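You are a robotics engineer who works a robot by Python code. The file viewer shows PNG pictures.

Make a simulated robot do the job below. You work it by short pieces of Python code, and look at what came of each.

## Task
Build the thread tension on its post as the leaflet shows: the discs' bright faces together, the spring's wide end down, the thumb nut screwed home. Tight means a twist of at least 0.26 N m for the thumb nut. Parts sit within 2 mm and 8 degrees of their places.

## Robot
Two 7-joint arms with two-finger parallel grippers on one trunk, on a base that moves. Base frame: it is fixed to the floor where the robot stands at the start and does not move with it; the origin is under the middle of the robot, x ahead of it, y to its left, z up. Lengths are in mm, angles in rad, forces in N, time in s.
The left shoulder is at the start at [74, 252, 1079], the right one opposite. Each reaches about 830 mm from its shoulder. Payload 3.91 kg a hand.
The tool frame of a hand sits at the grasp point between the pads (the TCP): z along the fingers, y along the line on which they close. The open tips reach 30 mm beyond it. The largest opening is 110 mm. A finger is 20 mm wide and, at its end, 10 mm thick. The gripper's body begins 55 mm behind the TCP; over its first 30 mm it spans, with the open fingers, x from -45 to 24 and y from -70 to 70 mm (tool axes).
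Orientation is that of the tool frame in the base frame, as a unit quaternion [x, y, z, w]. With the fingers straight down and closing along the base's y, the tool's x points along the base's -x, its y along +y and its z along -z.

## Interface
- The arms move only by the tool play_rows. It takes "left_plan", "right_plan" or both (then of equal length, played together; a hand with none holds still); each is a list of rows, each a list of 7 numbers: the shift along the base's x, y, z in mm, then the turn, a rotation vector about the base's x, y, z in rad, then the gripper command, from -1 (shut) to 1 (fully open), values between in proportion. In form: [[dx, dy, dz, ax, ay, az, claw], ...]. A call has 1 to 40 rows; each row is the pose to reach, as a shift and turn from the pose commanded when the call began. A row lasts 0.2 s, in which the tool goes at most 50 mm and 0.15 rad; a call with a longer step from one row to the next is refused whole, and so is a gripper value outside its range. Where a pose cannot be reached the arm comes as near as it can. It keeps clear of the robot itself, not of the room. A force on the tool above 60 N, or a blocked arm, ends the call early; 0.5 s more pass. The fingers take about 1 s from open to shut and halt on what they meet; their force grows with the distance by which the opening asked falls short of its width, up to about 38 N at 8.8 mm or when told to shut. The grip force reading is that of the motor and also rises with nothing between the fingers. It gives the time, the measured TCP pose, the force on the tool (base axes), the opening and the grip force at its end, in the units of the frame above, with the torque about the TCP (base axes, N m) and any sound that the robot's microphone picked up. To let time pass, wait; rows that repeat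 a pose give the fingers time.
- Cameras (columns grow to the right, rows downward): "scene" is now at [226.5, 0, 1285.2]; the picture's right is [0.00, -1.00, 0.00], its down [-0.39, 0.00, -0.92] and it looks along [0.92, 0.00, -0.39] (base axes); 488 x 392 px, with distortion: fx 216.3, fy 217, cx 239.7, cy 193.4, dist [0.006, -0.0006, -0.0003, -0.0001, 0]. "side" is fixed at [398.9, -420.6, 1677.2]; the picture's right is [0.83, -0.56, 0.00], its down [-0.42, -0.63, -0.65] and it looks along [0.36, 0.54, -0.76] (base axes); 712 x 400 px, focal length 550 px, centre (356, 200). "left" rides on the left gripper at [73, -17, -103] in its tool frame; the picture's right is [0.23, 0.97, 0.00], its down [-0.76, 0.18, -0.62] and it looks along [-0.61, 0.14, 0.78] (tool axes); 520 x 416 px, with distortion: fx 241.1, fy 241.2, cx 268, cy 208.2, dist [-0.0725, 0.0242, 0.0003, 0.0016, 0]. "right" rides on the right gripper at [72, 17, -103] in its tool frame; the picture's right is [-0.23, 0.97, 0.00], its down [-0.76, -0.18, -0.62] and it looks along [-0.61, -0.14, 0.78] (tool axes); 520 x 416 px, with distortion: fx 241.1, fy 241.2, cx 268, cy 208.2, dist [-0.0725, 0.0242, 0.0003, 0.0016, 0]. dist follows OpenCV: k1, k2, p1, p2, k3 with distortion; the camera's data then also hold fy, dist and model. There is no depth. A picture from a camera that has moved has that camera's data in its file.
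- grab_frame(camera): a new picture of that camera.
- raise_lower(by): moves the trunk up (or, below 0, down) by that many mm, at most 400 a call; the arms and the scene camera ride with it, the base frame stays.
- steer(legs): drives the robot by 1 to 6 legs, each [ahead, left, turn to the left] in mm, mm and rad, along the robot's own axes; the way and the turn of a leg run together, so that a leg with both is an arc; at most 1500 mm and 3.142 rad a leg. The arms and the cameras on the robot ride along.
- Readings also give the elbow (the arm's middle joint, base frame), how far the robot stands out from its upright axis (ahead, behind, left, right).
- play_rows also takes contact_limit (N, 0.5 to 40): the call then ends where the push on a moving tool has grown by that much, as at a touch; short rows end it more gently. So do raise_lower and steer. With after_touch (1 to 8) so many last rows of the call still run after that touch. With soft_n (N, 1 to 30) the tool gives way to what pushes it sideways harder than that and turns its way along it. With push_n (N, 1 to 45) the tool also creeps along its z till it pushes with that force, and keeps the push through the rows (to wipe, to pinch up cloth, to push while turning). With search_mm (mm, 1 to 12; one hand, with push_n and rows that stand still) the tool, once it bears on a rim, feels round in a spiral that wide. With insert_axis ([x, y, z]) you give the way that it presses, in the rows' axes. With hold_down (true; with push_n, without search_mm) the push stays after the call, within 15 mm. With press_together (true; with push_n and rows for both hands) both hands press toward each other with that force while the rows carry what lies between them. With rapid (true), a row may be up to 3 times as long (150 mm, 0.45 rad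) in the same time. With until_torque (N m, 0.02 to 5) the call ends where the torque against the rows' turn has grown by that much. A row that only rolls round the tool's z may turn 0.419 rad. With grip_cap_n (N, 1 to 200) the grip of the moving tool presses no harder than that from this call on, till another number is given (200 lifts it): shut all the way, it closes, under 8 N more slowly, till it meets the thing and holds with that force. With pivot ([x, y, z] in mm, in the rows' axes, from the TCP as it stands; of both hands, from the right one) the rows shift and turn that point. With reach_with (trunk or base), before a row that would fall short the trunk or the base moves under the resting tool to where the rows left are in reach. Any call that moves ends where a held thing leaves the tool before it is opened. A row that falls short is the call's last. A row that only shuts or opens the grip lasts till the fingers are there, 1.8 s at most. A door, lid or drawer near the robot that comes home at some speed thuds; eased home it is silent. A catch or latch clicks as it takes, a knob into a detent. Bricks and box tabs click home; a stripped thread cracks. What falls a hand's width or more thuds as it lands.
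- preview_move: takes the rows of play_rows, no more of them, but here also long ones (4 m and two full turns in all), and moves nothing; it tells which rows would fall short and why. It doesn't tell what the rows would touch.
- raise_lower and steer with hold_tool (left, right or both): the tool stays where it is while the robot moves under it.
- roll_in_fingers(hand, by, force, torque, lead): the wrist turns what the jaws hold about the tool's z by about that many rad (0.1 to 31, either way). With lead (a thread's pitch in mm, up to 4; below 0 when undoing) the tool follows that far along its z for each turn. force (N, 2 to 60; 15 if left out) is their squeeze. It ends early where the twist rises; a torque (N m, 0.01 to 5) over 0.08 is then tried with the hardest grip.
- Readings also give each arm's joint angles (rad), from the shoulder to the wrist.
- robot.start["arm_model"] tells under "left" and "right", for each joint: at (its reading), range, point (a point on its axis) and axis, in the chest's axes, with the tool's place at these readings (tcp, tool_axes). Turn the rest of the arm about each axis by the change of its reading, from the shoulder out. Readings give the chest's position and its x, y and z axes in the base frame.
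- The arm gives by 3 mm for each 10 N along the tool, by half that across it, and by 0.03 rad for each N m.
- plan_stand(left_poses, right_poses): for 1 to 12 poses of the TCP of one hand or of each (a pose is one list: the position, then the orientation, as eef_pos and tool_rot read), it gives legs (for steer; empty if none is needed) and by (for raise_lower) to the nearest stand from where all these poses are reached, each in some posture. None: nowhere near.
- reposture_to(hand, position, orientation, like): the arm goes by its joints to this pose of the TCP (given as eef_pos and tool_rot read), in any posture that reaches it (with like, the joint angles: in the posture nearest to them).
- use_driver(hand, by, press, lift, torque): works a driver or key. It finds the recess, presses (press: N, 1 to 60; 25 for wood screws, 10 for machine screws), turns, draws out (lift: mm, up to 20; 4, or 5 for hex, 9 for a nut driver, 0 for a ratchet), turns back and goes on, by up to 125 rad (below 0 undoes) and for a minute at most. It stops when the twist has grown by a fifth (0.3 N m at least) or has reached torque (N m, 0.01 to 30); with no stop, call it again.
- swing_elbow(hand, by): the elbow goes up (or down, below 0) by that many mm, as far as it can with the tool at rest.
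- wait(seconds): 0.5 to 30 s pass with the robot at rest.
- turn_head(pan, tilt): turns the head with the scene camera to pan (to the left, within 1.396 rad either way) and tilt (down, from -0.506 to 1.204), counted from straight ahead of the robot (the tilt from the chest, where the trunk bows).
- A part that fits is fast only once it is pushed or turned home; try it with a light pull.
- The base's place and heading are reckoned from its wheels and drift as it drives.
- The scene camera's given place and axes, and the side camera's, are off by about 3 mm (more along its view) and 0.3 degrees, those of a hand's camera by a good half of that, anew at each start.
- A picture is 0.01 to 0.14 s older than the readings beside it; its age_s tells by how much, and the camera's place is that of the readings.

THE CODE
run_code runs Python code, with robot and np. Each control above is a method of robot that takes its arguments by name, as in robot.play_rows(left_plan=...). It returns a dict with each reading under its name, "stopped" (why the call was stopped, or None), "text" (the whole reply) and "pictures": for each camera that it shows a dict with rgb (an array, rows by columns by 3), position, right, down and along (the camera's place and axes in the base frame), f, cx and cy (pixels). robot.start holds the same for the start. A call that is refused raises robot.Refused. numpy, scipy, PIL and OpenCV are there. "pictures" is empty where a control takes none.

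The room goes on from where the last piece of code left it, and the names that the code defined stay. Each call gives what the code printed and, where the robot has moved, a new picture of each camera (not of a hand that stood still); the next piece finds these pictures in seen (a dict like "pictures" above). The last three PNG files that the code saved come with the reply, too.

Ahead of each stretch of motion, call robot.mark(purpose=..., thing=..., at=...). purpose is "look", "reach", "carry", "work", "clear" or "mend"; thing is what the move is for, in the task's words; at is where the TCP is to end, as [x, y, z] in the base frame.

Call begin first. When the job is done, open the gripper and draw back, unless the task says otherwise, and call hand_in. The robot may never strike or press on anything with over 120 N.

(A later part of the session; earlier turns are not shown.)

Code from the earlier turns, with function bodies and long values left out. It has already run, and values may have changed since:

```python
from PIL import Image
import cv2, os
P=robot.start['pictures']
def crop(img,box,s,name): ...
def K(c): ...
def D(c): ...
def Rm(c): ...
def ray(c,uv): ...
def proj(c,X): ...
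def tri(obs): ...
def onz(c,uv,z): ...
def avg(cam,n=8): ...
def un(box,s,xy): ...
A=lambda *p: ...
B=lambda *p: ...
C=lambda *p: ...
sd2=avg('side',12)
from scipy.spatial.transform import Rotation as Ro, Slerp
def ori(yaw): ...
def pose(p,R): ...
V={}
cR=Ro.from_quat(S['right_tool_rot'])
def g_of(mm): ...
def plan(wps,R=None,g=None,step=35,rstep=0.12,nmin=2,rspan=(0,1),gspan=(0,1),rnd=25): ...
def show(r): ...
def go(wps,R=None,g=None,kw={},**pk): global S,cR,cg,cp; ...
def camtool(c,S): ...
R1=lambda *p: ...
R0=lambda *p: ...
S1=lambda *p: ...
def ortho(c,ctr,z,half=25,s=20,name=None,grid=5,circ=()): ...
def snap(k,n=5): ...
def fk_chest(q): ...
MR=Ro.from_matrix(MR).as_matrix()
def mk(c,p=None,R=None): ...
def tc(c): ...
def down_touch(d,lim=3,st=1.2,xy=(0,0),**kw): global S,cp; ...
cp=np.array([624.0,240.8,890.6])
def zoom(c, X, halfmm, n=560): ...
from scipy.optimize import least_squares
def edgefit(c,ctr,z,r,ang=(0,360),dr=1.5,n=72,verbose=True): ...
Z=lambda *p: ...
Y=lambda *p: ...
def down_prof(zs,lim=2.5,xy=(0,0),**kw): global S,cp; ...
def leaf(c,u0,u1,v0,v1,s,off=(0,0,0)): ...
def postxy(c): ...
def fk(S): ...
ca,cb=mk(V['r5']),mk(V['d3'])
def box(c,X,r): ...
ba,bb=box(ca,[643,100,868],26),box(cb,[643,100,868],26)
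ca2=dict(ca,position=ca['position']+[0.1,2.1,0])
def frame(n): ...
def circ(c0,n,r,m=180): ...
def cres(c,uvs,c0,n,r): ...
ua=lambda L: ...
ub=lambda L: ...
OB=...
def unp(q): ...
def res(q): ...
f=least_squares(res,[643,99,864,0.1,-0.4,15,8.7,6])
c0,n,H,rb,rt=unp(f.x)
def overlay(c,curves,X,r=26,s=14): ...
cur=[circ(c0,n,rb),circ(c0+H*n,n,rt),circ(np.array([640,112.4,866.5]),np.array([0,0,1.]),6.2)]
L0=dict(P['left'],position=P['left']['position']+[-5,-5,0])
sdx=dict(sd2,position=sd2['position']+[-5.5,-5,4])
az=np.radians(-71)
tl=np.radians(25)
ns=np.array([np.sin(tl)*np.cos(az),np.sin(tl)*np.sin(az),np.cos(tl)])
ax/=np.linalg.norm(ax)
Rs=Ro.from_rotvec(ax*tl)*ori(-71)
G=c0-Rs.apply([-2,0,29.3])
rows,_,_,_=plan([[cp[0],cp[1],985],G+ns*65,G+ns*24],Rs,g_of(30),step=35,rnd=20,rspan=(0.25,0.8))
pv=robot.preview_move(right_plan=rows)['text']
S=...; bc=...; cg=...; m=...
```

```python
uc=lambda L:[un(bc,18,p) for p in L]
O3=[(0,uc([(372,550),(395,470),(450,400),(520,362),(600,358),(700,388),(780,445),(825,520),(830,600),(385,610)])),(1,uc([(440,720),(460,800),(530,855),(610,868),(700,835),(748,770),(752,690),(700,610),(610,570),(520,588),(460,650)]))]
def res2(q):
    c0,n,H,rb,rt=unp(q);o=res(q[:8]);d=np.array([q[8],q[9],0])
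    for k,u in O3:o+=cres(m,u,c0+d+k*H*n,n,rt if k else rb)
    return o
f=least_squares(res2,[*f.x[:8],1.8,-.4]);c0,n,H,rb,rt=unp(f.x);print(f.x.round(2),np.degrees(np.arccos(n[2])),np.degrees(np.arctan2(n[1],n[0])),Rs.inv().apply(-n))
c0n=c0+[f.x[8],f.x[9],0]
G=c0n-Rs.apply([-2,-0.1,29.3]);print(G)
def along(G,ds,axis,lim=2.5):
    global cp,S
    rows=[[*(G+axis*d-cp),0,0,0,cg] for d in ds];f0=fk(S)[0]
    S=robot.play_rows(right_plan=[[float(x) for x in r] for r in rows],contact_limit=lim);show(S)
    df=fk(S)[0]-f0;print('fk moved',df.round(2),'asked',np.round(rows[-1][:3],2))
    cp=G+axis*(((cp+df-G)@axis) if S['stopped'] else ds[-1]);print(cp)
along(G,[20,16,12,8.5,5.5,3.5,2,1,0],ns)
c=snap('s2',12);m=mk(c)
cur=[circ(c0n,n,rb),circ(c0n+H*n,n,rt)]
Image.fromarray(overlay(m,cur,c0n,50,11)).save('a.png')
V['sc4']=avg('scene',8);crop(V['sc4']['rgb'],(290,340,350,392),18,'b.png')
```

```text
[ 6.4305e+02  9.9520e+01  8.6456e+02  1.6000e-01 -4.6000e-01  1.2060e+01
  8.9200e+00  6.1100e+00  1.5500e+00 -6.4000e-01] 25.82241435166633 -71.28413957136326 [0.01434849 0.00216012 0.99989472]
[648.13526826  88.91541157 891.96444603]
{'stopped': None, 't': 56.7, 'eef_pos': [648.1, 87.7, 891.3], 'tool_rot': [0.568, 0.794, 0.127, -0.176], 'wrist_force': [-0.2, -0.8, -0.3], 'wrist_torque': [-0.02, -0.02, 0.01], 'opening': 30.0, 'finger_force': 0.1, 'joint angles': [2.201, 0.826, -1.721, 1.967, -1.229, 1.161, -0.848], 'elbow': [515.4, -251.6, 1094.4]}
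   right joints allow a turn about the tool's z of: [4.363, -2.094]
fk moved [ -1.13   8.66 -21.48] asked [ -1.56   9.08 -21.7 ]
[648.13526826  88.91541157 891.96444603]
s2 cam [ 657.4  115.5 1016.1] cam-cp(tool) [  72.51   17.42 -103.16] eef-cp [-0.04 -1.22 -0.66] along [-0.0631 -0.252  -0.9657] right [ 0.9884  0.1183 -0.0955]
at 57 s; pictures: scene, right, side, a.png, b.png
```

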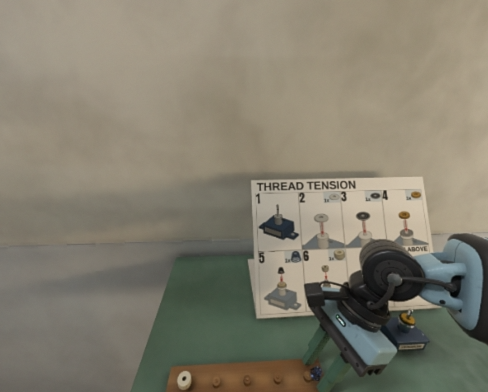

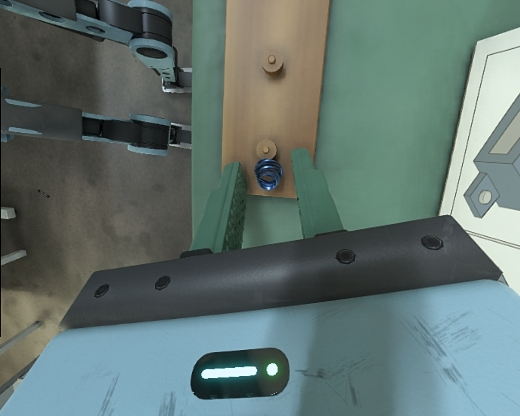

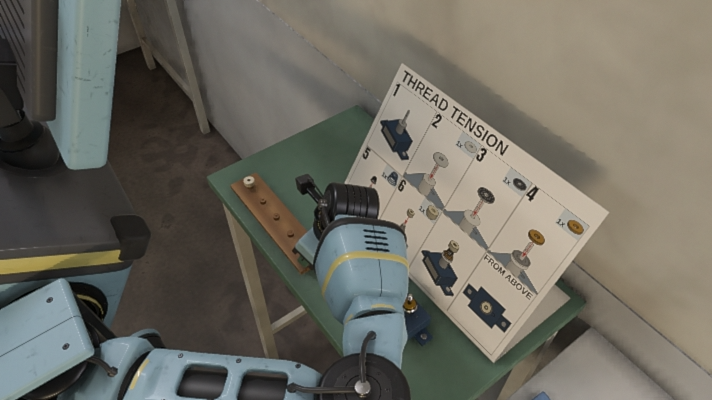

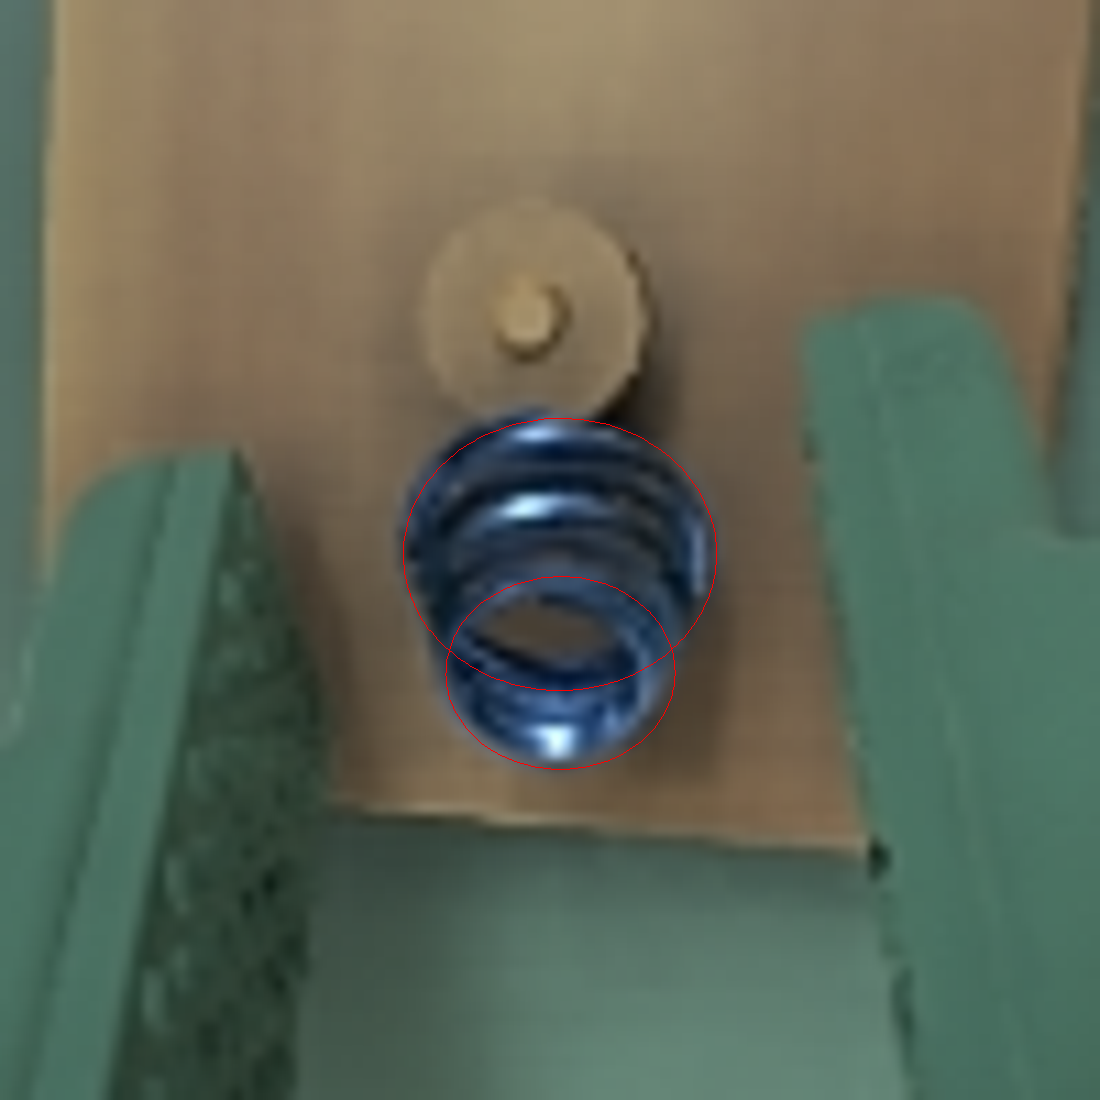

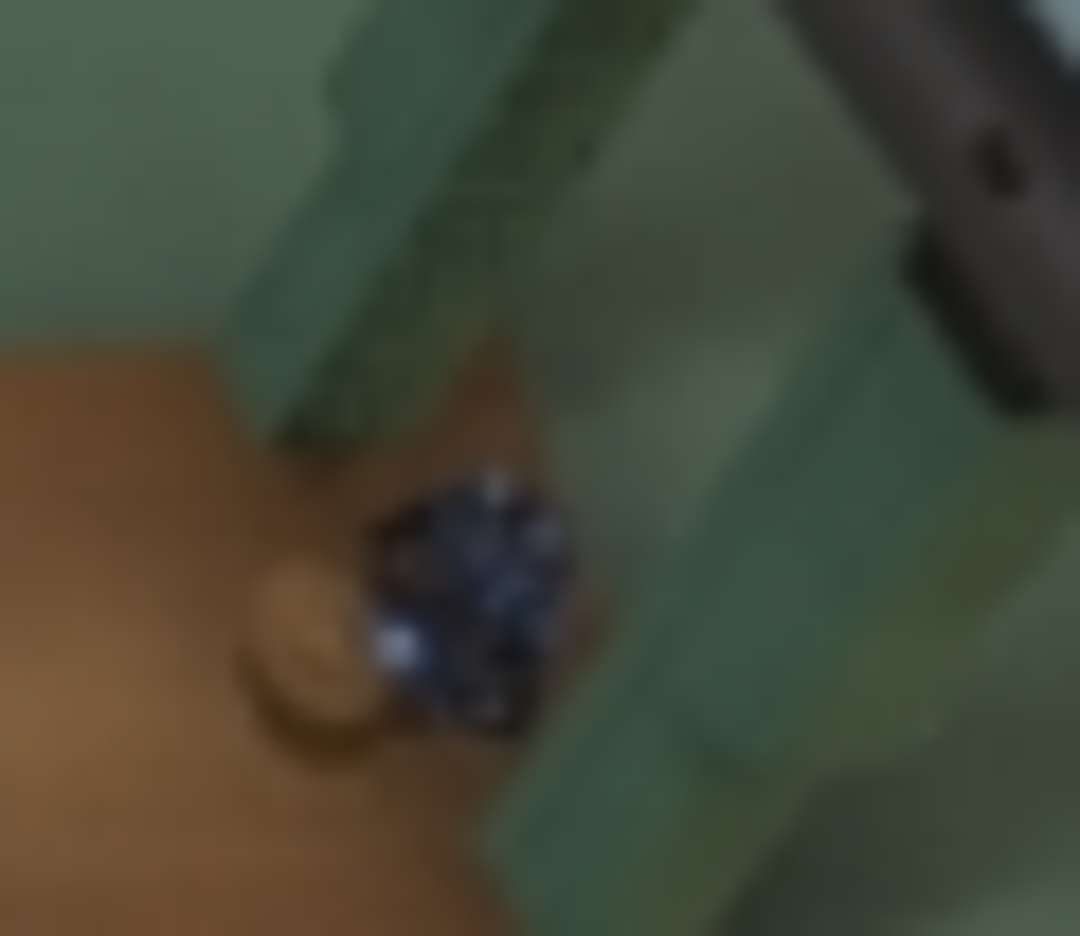

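```python
G2=G+Rs.apply([0,-0.25,0])
along(G2,[-0.7,-1.4,-2.1,-2.8],ns,lim=2.0)
d=ns*0.7 if (S['stopped'] or S['right_wrist_force'][2]>1.5) else np.zeros(3)
S=robot.play_rows(right_plan=[[*map(float,d),0,0,0,g_of(25)],[*map(float,d),0,0,0,-1]],grip_cap_n=7.5);show(S);cp=cp+d;cg=-1
c=snap('s3',12);m=mk(c)
Image.fromarray(overlay(m,cur,c0n,50,11)).save('a.png')
```

```text
{'stopped': "stopped in row 3 (right hand): the force on the tool changed by as much as was asked; the commanded pose now lies on the row's line, as far along as the tool got", 't': 57.8, 'eef_pos': [648.2, 87.7, 890.9], 'tool_rot': [0.568, 0.794, 0.126, -0.176], 'wrist_force': [-0.3, -0.5, 0.4], 'wrist_torque': [0.04, 0.03, 0.0], 'opening': 30.0, 'finger_force': 0.1, 'joint angles': [2.199, 0.826, -1.721, 1.965, -1.229, 1.161, -0.848], 'elbow': [515.4, -251.6, 1094.4]}
   right joints allow a turn about the tool's z of: [4.363, -2.094]
   stopped in row 3 (right hand): the force on the tool changed by as much as was asked; the commanded pose now lies on the row's line, as far along as the tool got
fk moved [ 0.34 -0.27 -0.75] asked [-0.62  1.04 -2.54]
[647.82716563  89.0423182  891.49200906]
{'stopped': None, 't': 59.2, 'eef_pos': [648.1, 87.7, 890.9], 'tool_rot': [0.568, 0.794, 0.126, -0.175], 'wrist_force': [-0.2, -0.5, 0.5], 'wrist_torque': [0.04, -0.06, 0.01], 'opening': 17.3, 'finger_force': 9.7, 'joint angles': [2.199, 0.826, -1.721, 1.965, -1.229, 1.161, -0.848], 'elbow': [515.4, -251.6, 1094.4]}
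   right joints allow a turn about the tool's z of: [4.363, -2.094]
s3 cam [ 657.5  115.6 1015.7] cam-cp(tool) [  72.4    17.79 -102.59] eef-cp [ 0.18 -1.06 -1.23] along [-0.0633 -0.2524 -0.9656] right [ 0.9883  0.1184 -0.0958]
at 59 s; pictures: scene, right, side, a.png
```

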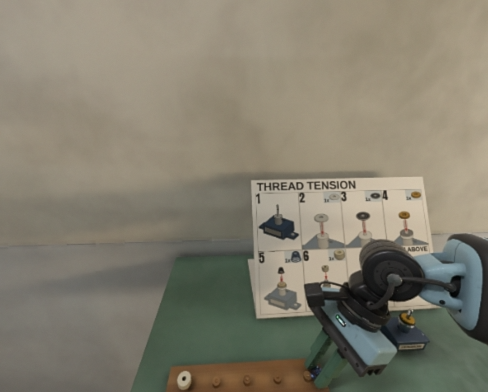

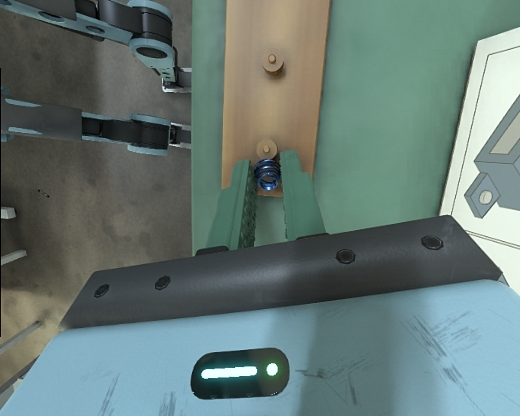

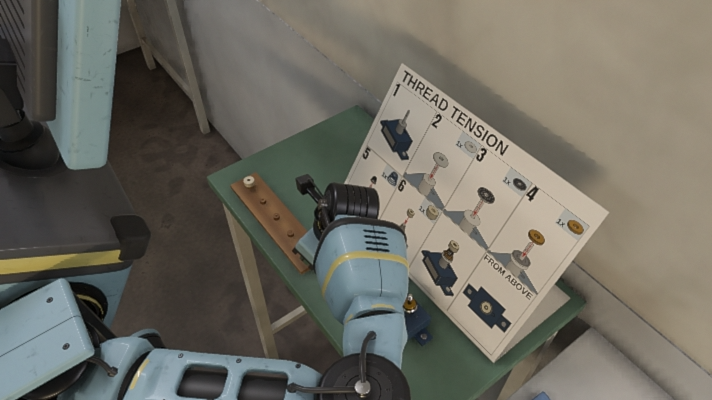

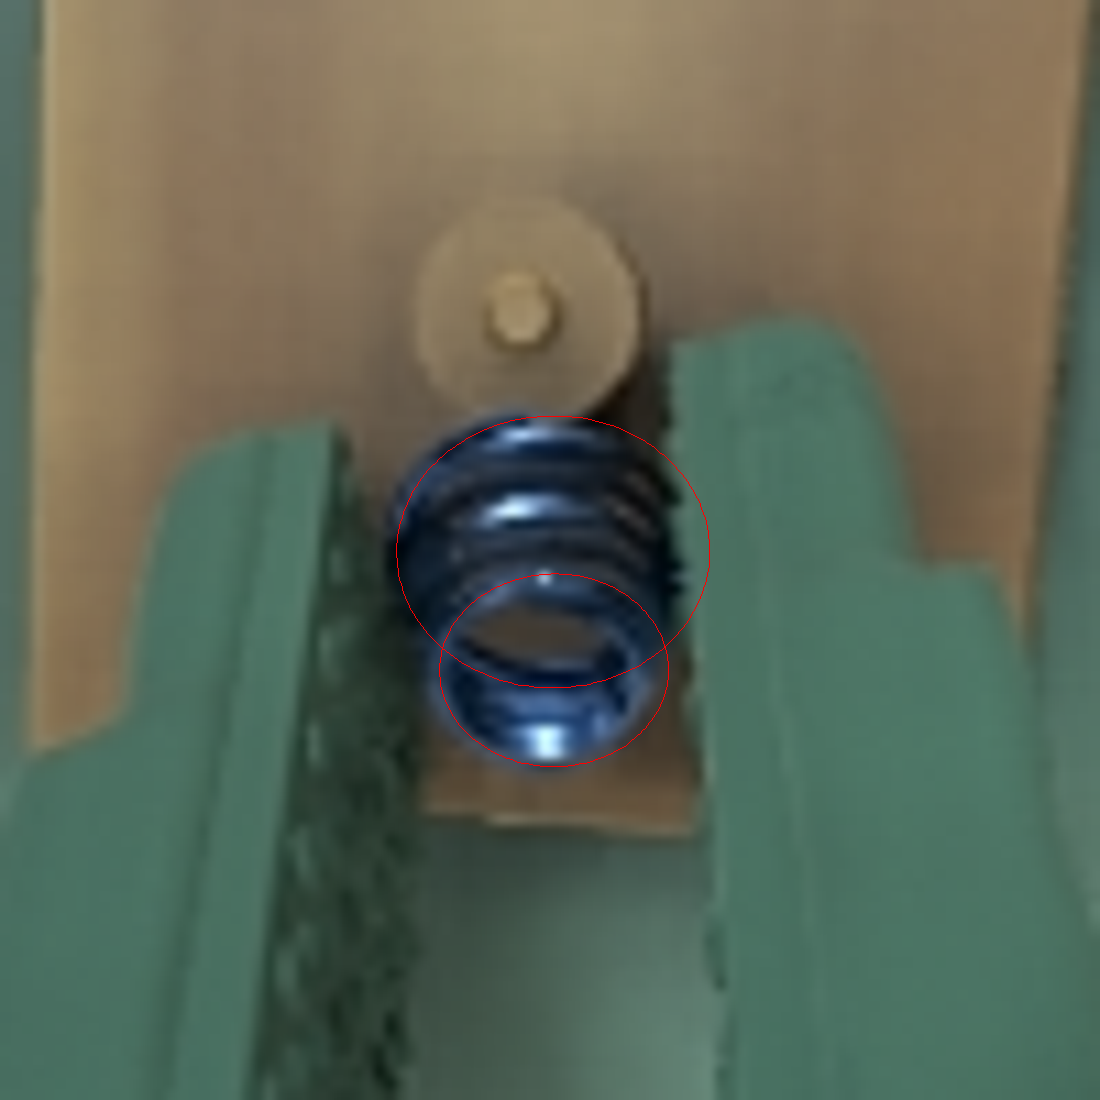

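```python
robot.mark(purpose='carry',thing='spring',at=[716.6,-91.5,936])
go([cp+ns*45,[690,-20,985],[716.6,-91.5,982],[716.6,-91.5,964]],ori(-90),step=26,rnd=18,rspan=(0.15,0.75))
c=snap('s4',12);print(fk(S)[0]);m=mk(c)
p=postxy(c)
cs=cp+cR.apply([-2,-0.4,29.3]);up=np.array([0,0,1.]);print(p-cs[:2])
Image.fromarray(overlay(m,[circ(cs,up,rb),circ(cs+H*up,up,rt),np.array([[*p,904],[*p,950]]),circ(np.array([*p,927]),up,2)],cs,45,12)).save('a.png')
V['sc5']=avg('scene',8);crop(V['sc5']['rgb'],(370,270,450,355),14,'b.png')
```

```text
{'stopped': None, 't': 62.0, 'eef_pos': [717.6, -91.5, 963.3], 'tool_rot': [0.707, 0.707, 0.001, -0.003], 'wrist_force': [0.3, -0.6, 0.4], 'wrist_torque': [0.03, -0.05, -0.01], 'opening': 17.2, 'finger_force': 9.2, 'joint angles': [2.463, 0.958, -1.813, 1.744, -1.367, 1.58, -0.808], 'elbow': [476.0, -284.4, 1141.0]}
   right joints allow a turn about the tool's z of: [3.84, -2.094]
s4 cam [ 734.7  -20.  1065.9] cam-cp(tool) [  71.5   18.1 -101.9] eef-cp [ 1.   0.  -0.7] along [-0.1445 -0.6038 -0.7839] right [ 0.9735 -0.2288 -0.0033]
[718.35226876 -90.2158142  962.60217546]
post [715.57 -94.2 ] score 0.994
[-0.63 -0.7 ]
at 62 s; pictures: scene, right, side, a.png, b.png
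```

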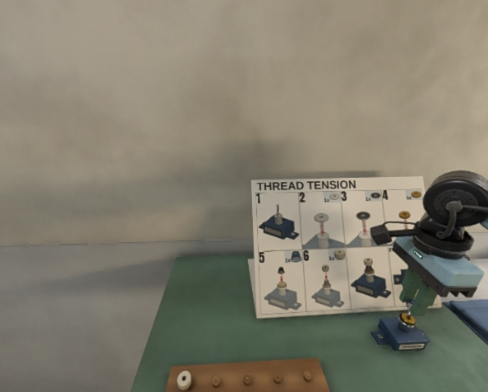

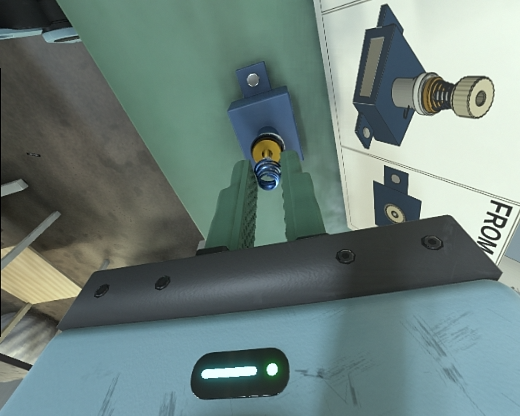

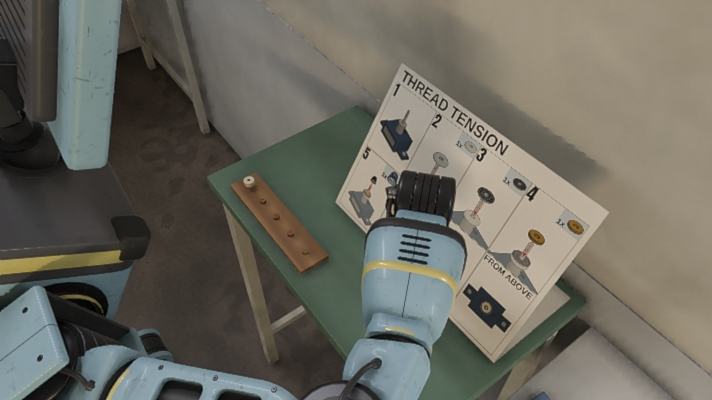

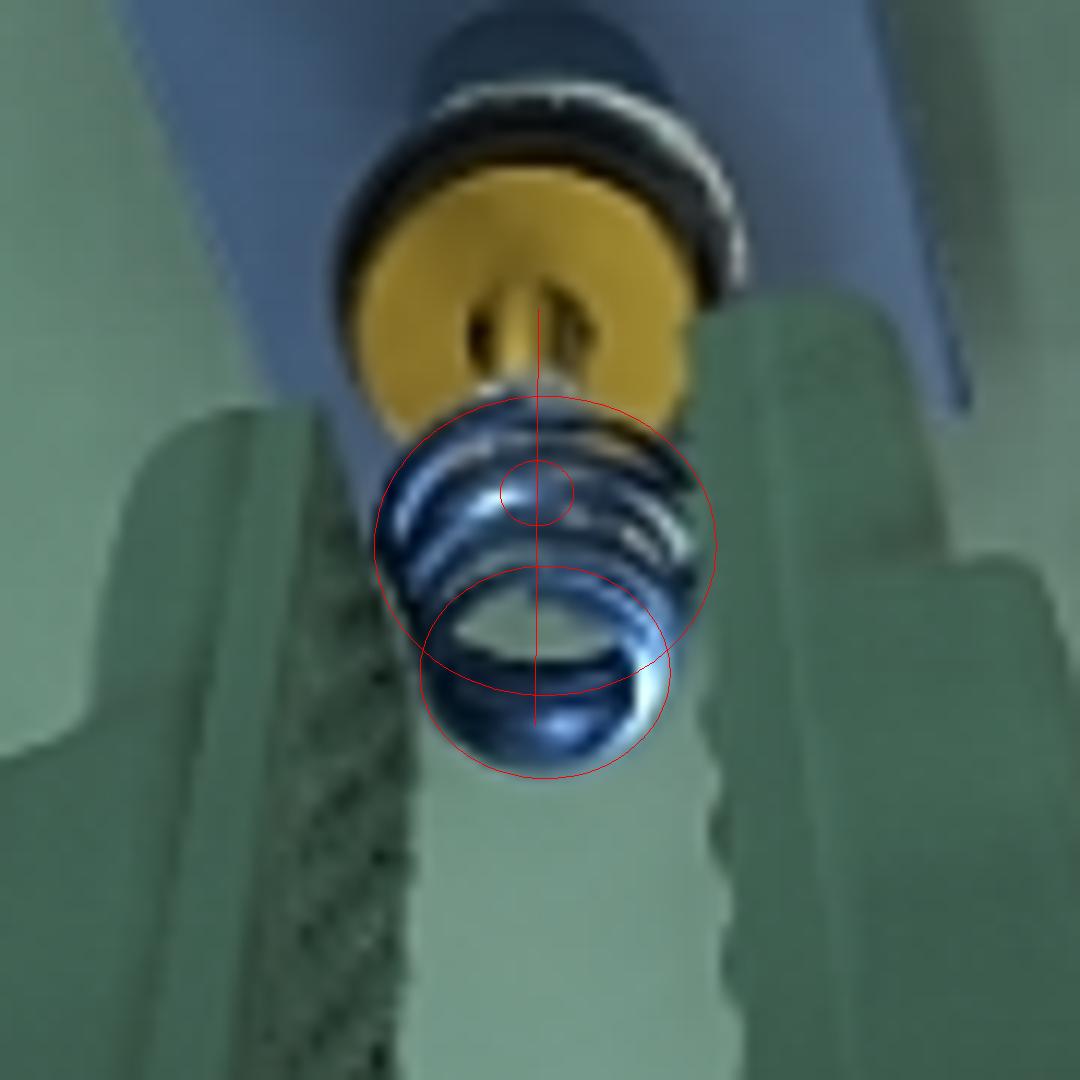

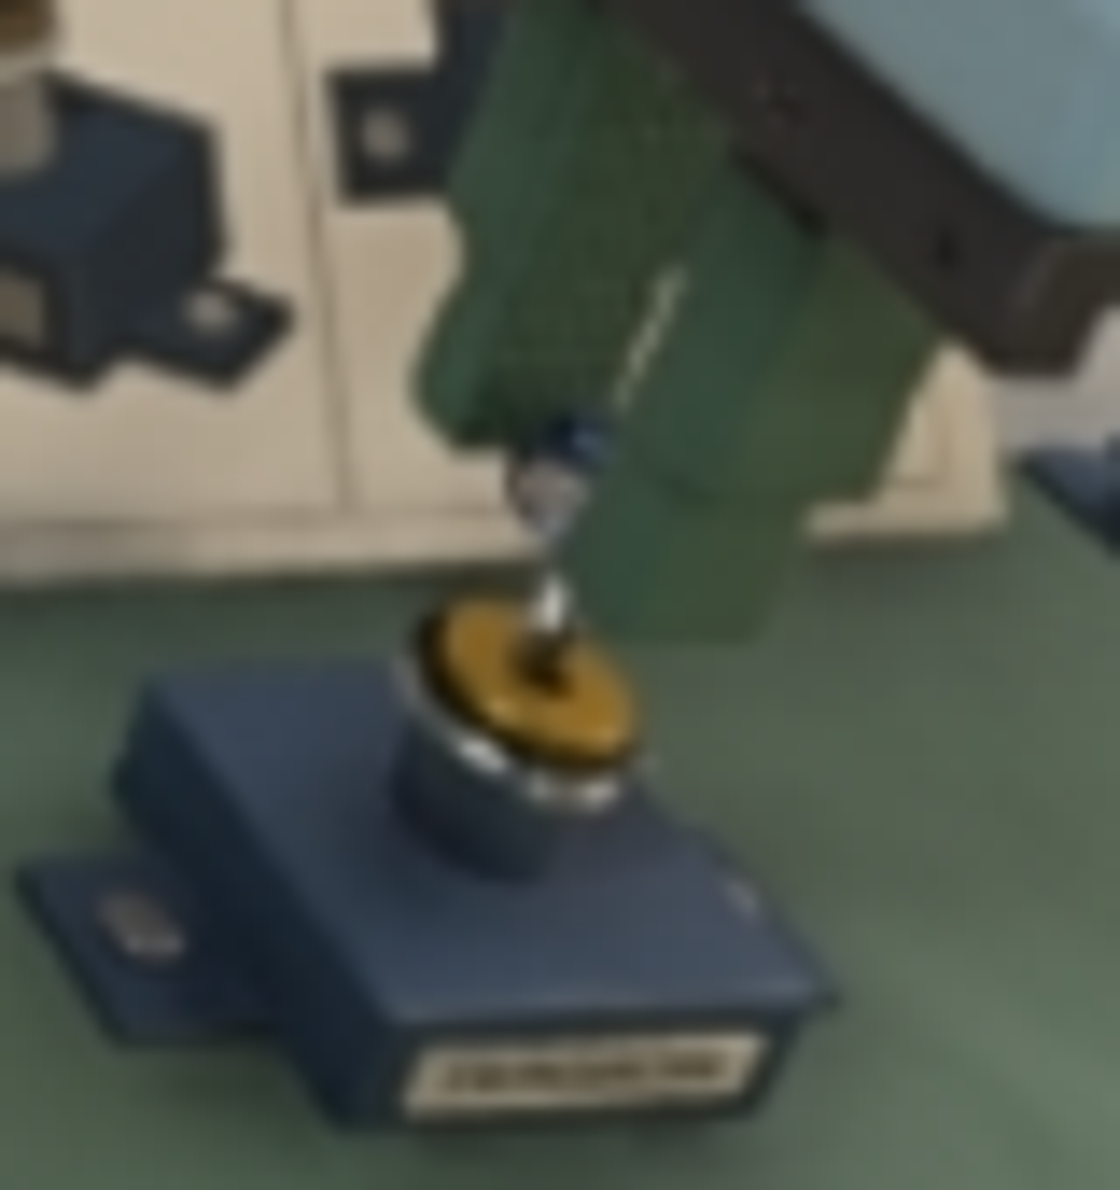

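```python
down_prof([1,2.5]+list(np.arange(4,26,1.5))+list(np.arange(26,32.1,0.8)),lim=1.8,xy=(-0.6,-0.9))
c=snap('s5',8)
crop(c['rgb'],(215,105,315,215),11,'b.png')
```

```text
{'stopped': "stopped in row 23 (right hand): the force on the tool changed by as much as was asked; the commanded pose now lies on the row's line, as far along as the tool got", 't': 67.1, 'eef_pos': [716.2, -92.5, 936.2], 'tool_rot': [0.708, 0.707, 0.001, -0.003], 'wrist_force': [-0.2, 0.1, 0.5], 'wrist_torque': [0.03, 0.01, -0.01], 'opening': 17.2, 'finger_force': 8.9, 'joint angles': [2.412, 0.972, -1.824, 1.766, -1.407, 1.531, -0.799], 'elbow': [477.1, -285.2, 1131.9]}
   right joints allow a turn about the tool's z of: [3.84, -2.094]
   stopped in row 23 (right hand): the force on the tool changed by as much as was asked; the commanded pose now lies on the row's line, as far along as the tool got
fk moved [ -1.58  -1.38 -27.97] fk [716.77 -91.59 934.63]
cp [716.   -92.4  936.03]
s5 cam [ 732.7  -19.9 1038.9] cam-cp(tool) [  72.5    16.7  -102.87] eef-cp [ 0.2  -0.1   0.17] along [-0.1443 -0.6035 -0.7842] right [ 0.9736 -0.2283 -0.0035]
at 67 s; pictures: scene, right, side, b.png
```

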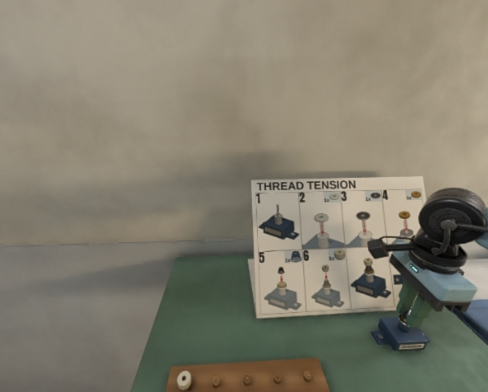

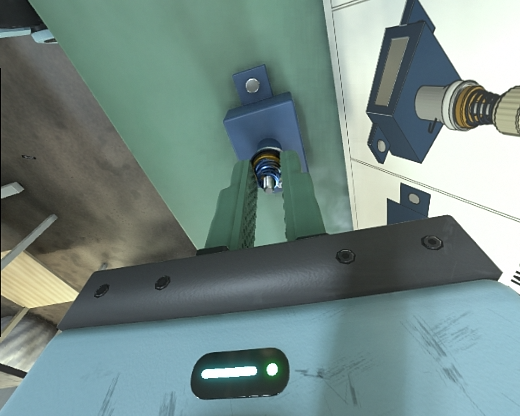

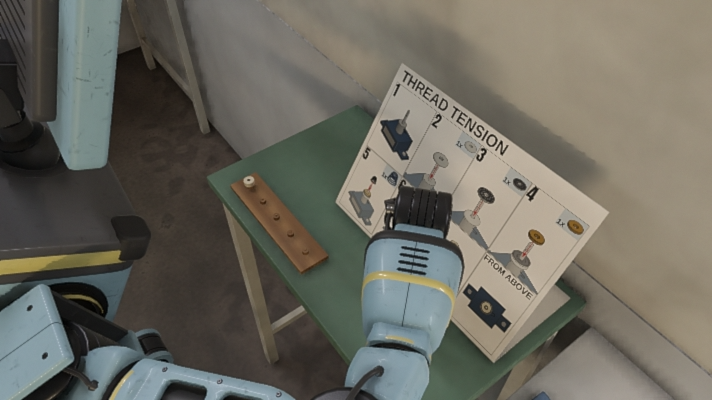

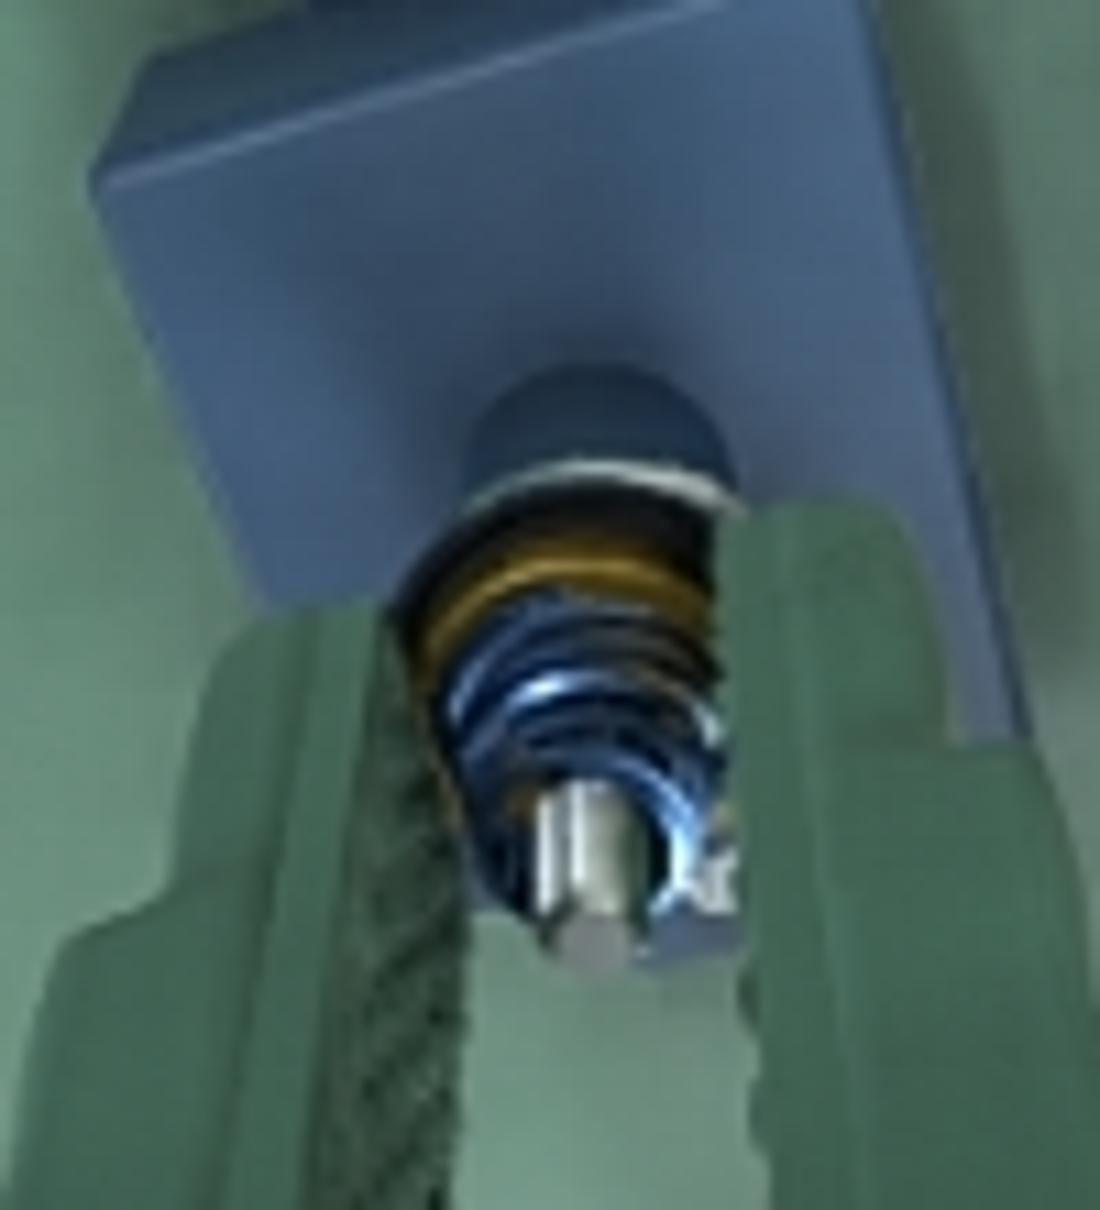

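```python
T=tc(V['r0']|{'cp':0,'cR':0})
def planeimg(c,y,s=14):
    X,Zz=np.meshgrid(np.arange(-25,25,1/s),np.arange(-25,45,1/s));W=np.c_[X.ravel(),np.full(X.size,y),Zz.ravel()]
    uv=proj(c,W).reshape(*X.shape,2).astype(np.float32);im=cv2.remap(c['rgb'],uv[...,0],uv[...,1],cv2.INTER_CUBIC)
    im=np.clip(im.astype(float)*1.5,0,255).astype(np.uint8)
    for x in range(-20,21,10):
        for z in range(-20,41,10): cv2.circle(im,(int((x+25)*s),int((z+25)*s)),2,(255,0,0),-1)
    return im
T0=tc(P['right']|{'cp':0,'cR':0})
Image.fromarray(np.hstack([planeimg(T0,-55),planeimg(T,55)])).save('a.png')
for k in('w1','w2','r1','r2'):
    for z in(881,):edgefit(mk(V[k]),(630,312),z,11,ang=(170,370),dr=2.5)
print(tri([(mk(V['w2'],V['w2']['cp']+[-1.5,0,0]),un((200,95),10,(742,351))),(mk(V['r2']),un((200,0),8,(336,272)))]))
```

```text
z 881 ctr [630.96 312.05] r 10.137 mad 0.093
z 881 ctr [630.1 312.2] r 10.182 mad 0.093
z 881 ctr [628.26 311.35] r 10.326 mad 0.09
z 881 ctr [628.37 312.31] r 10.362 mad 0.11
(array([628.6, 312.4, 881.4]), [[-0.2, 0.1], [0.2, -0.1]])
at 67 s; pictures: a.png
```

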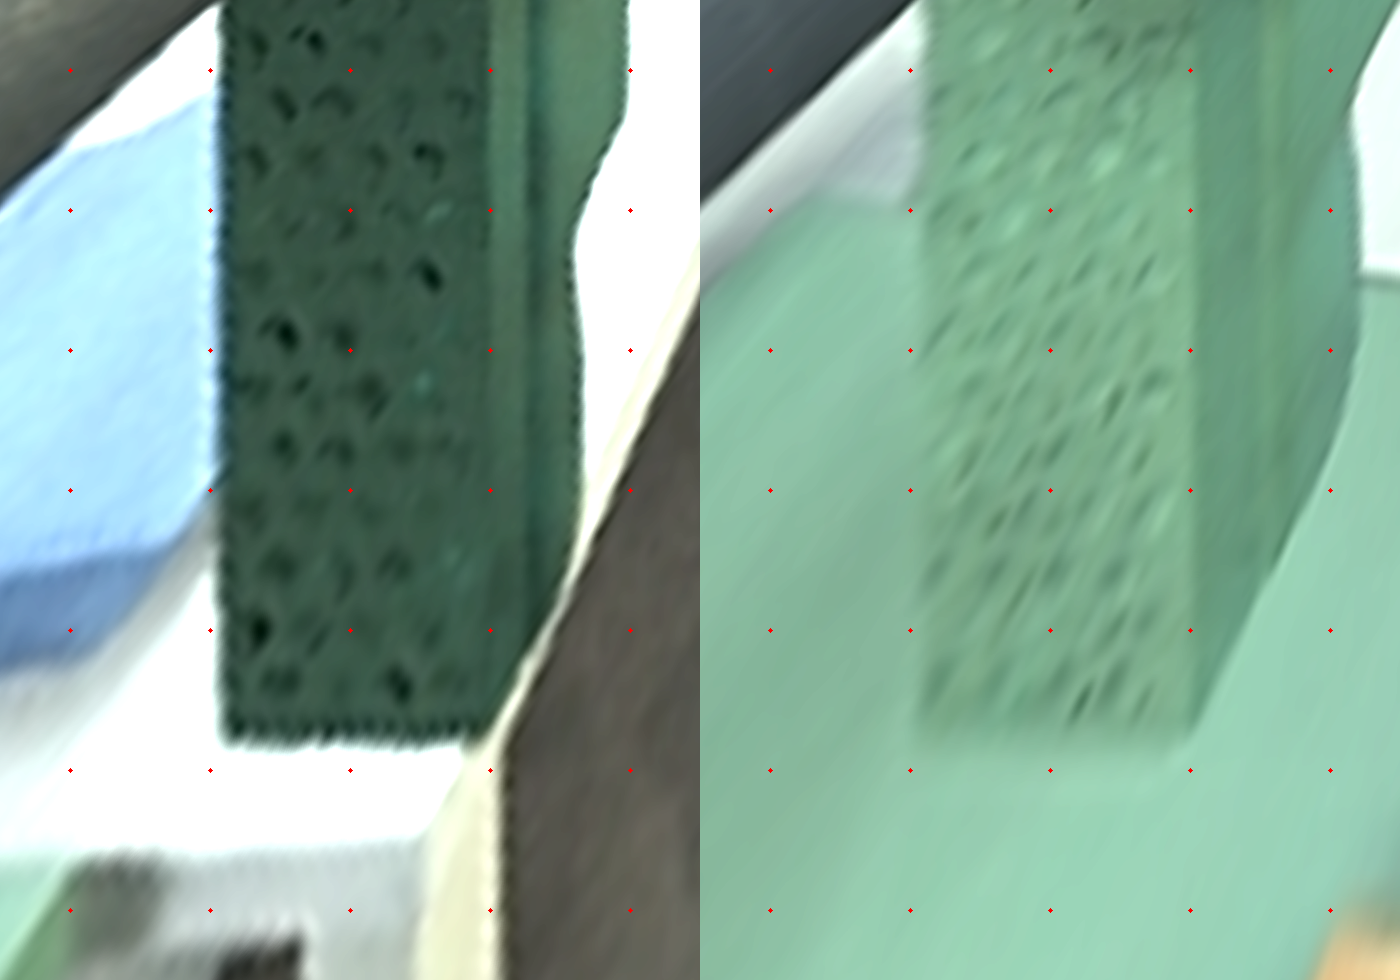

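```python
robot.mark(purpose='clear',thing='spring',at=cp.tolist())
cg=g_of(32);S=robot.play_rows(right_plan=[[0,0,0.4,0,0,0,cg]]);cp[2]+=0.4
c=snap('s6',8);crop(c['rgb'],(215,105,315,215),10,'a.png')
robot.mark(purpose='reach',thing='thumb nut',at=[630,312.6,901])
go([[cp[0],cp[1],982],[630,312.6,950],[630,312.6,918]],step=44,rnd=18)
c=snap('n1',8);print(fk(S)[0])
crop(c['rgb'],(200,95,340,215),9,'b.png')
for z in(881,882.5):
    edgefit(mk(c),(630,312),z,10.2,ang=(170,370),dr=2);edgefit(mk(c),(630,312),z,3.4,dr=1.5)
```

```text
s6 cam [ 732.7  -19.9 1038.8] cam-cp(tool) [  72.5    16.7  -102.37] eef-cp [ 0.1  -0.1  -0.23] along [-0.1444 -0.6035 -0.7842] right [ 0.9736 -0.2282 -0.0036]
{'stopped': None, 't': 70.9, 'eef_pos': [629.9, 312.3, 919.0], 'tool_rot': [0.708, 0.707, 0.001, -0.003], 'wrist_force': [-0.2, 0.7, 0.5], 'wrist_torque': [0.01, -0.02, 0.02], 'opening': 32.0, 'finger_force': 0.0, 'joint angles': [2.36, -0.016, -1.742, 1.574, -1.323, 1.398, -0.021], 'elbow': [593.8, 9.4, 1152.4]}
   right joints allow a turn about the tool's z of: [3.142, -2.967]
n1 cam [ 647.9  383.3 1022. ] cam-cp(tool) [  70.7   17.9 -104. ] eef-cp [-0.1 -0.3  1. ] along [-0.1456 -0.6038 -0.7837] right [ 0.9731 -0.2302 -0.0035]
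[630.7553199  312.28035676 917.83139977]
z 881 ctr [630.52 313.69] r 10.283 mad 0.091
z 881 ctr [630.53 313.55] r 3.34 mad 0.097
z 882.5 ctr [630.7  314.47] r 10.181 mad 0.09
z 882.5 ctr [630.71 314.3 ] r 3.308 mad 0.082
at 71 s; pictures: scene, right, side, a.png, b.png
```

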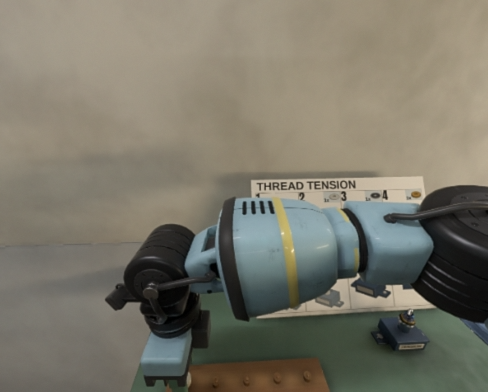

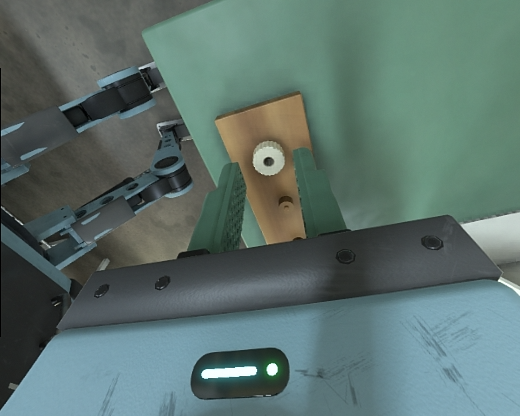

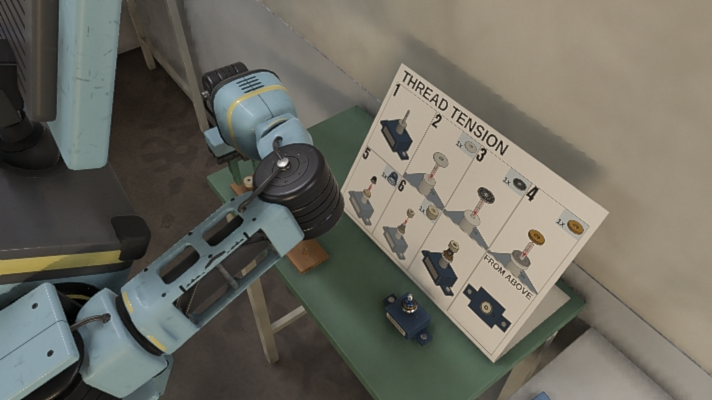

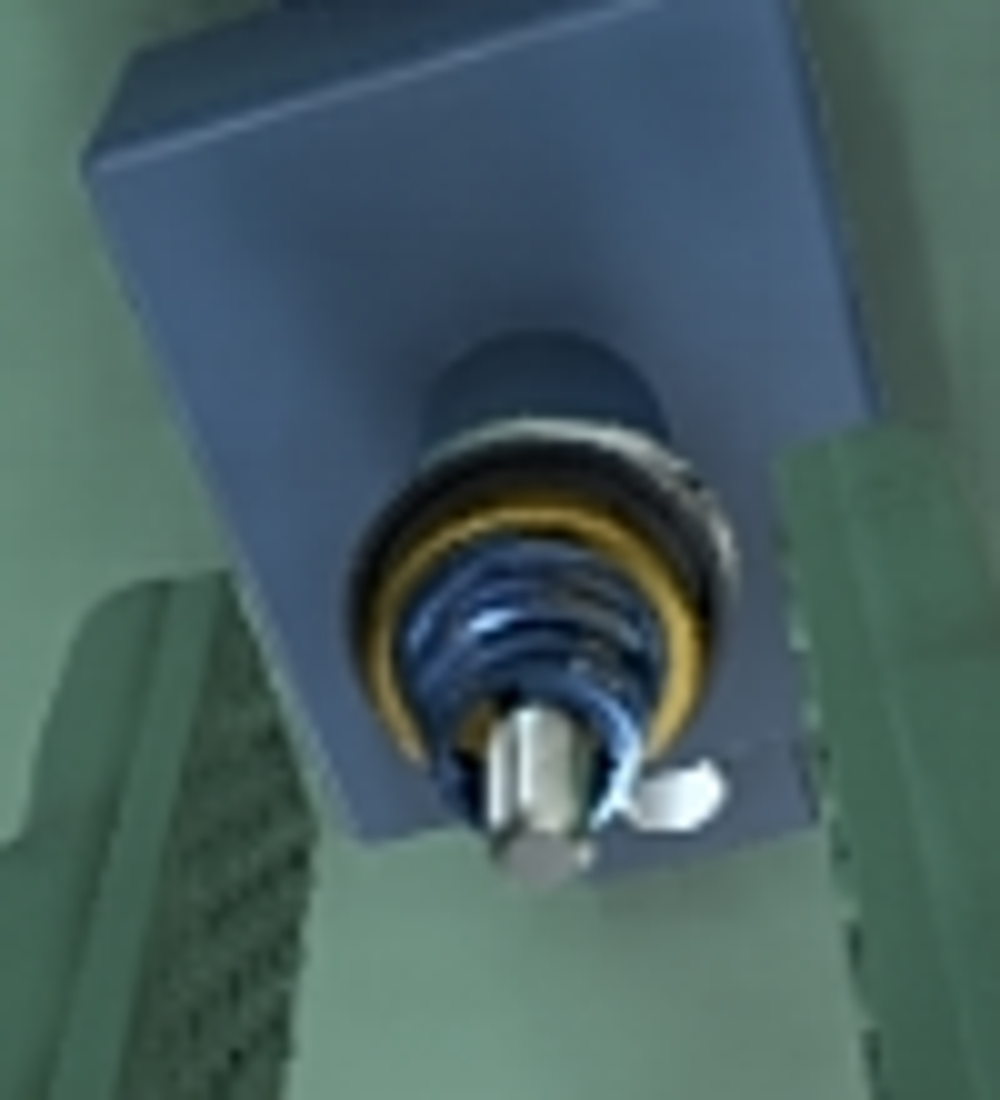

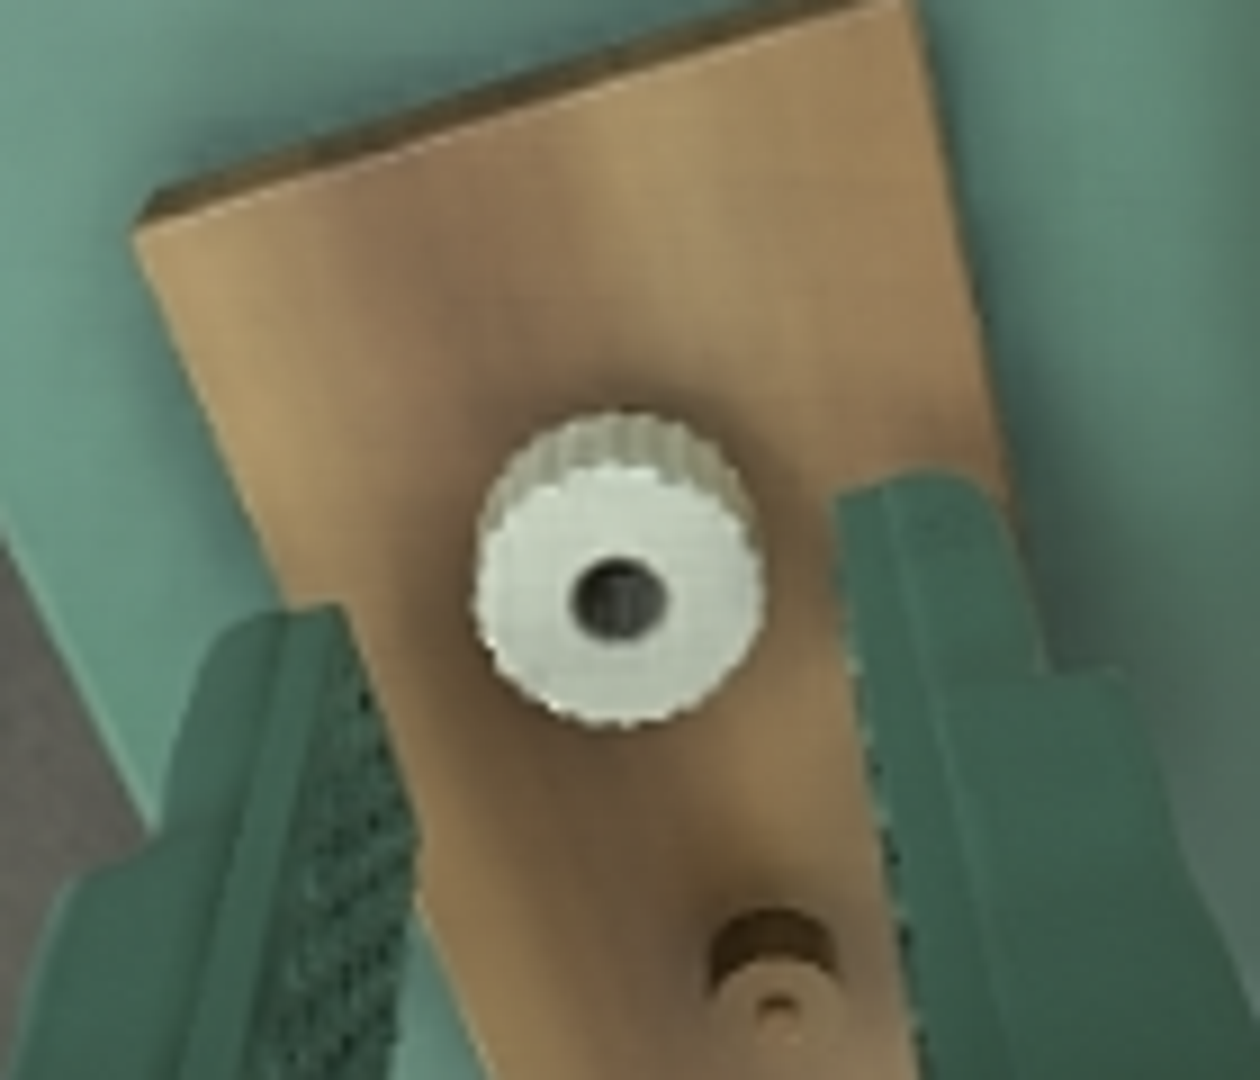

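```python
m=mk(V['n1'])
print('corner n1',onz(m,un((200,95),9,(132,237)),860),'r1',onz(mk(V['r1']),R1(229,40),860))
for k in('r1','r2','n1'): edgefit(mk(V[k]),(632,262),866,6.2,ang=(20,160),dr=1.2)
print((Ro.from_quat(S['right_tool_rot'])*ori(-90).inv()).as_rotvec(), (Ro.from_matrix(Rm(V['n1']).T@MR)*ori(-90).inv()).as_rotvec(),(Ro.from_matrix(Rm(V['w4']).T@MR)*ori(-90).inv()).as_rotvec())
Image.fromarray(np.hstack([ortho(mk(V[k]),(630,300),860,half=50,s=6,grid=10) for k in('r1','n1')])).save('a.png')
```

```text
corner n1 [599.6542765  340.62064346 860.        ] r1 [597.30026324 338.85059431 860.        ]
z 866 ctr [630.94 260.74] r 6.283 mad 0.054
z 866 ctr [631.02 261.21] r 6.373 mad 0.079
z 866 ctr [633.34 262.44] r 5.842 mad 0.089
[ 0.00565369  0.00282685 -0.00141342] [ 0.00380285  0.00265293 -0.002266  ] [ 0.00057005 -0.0005233  -0.00195967]
at 71 s; pictures: a.png
```

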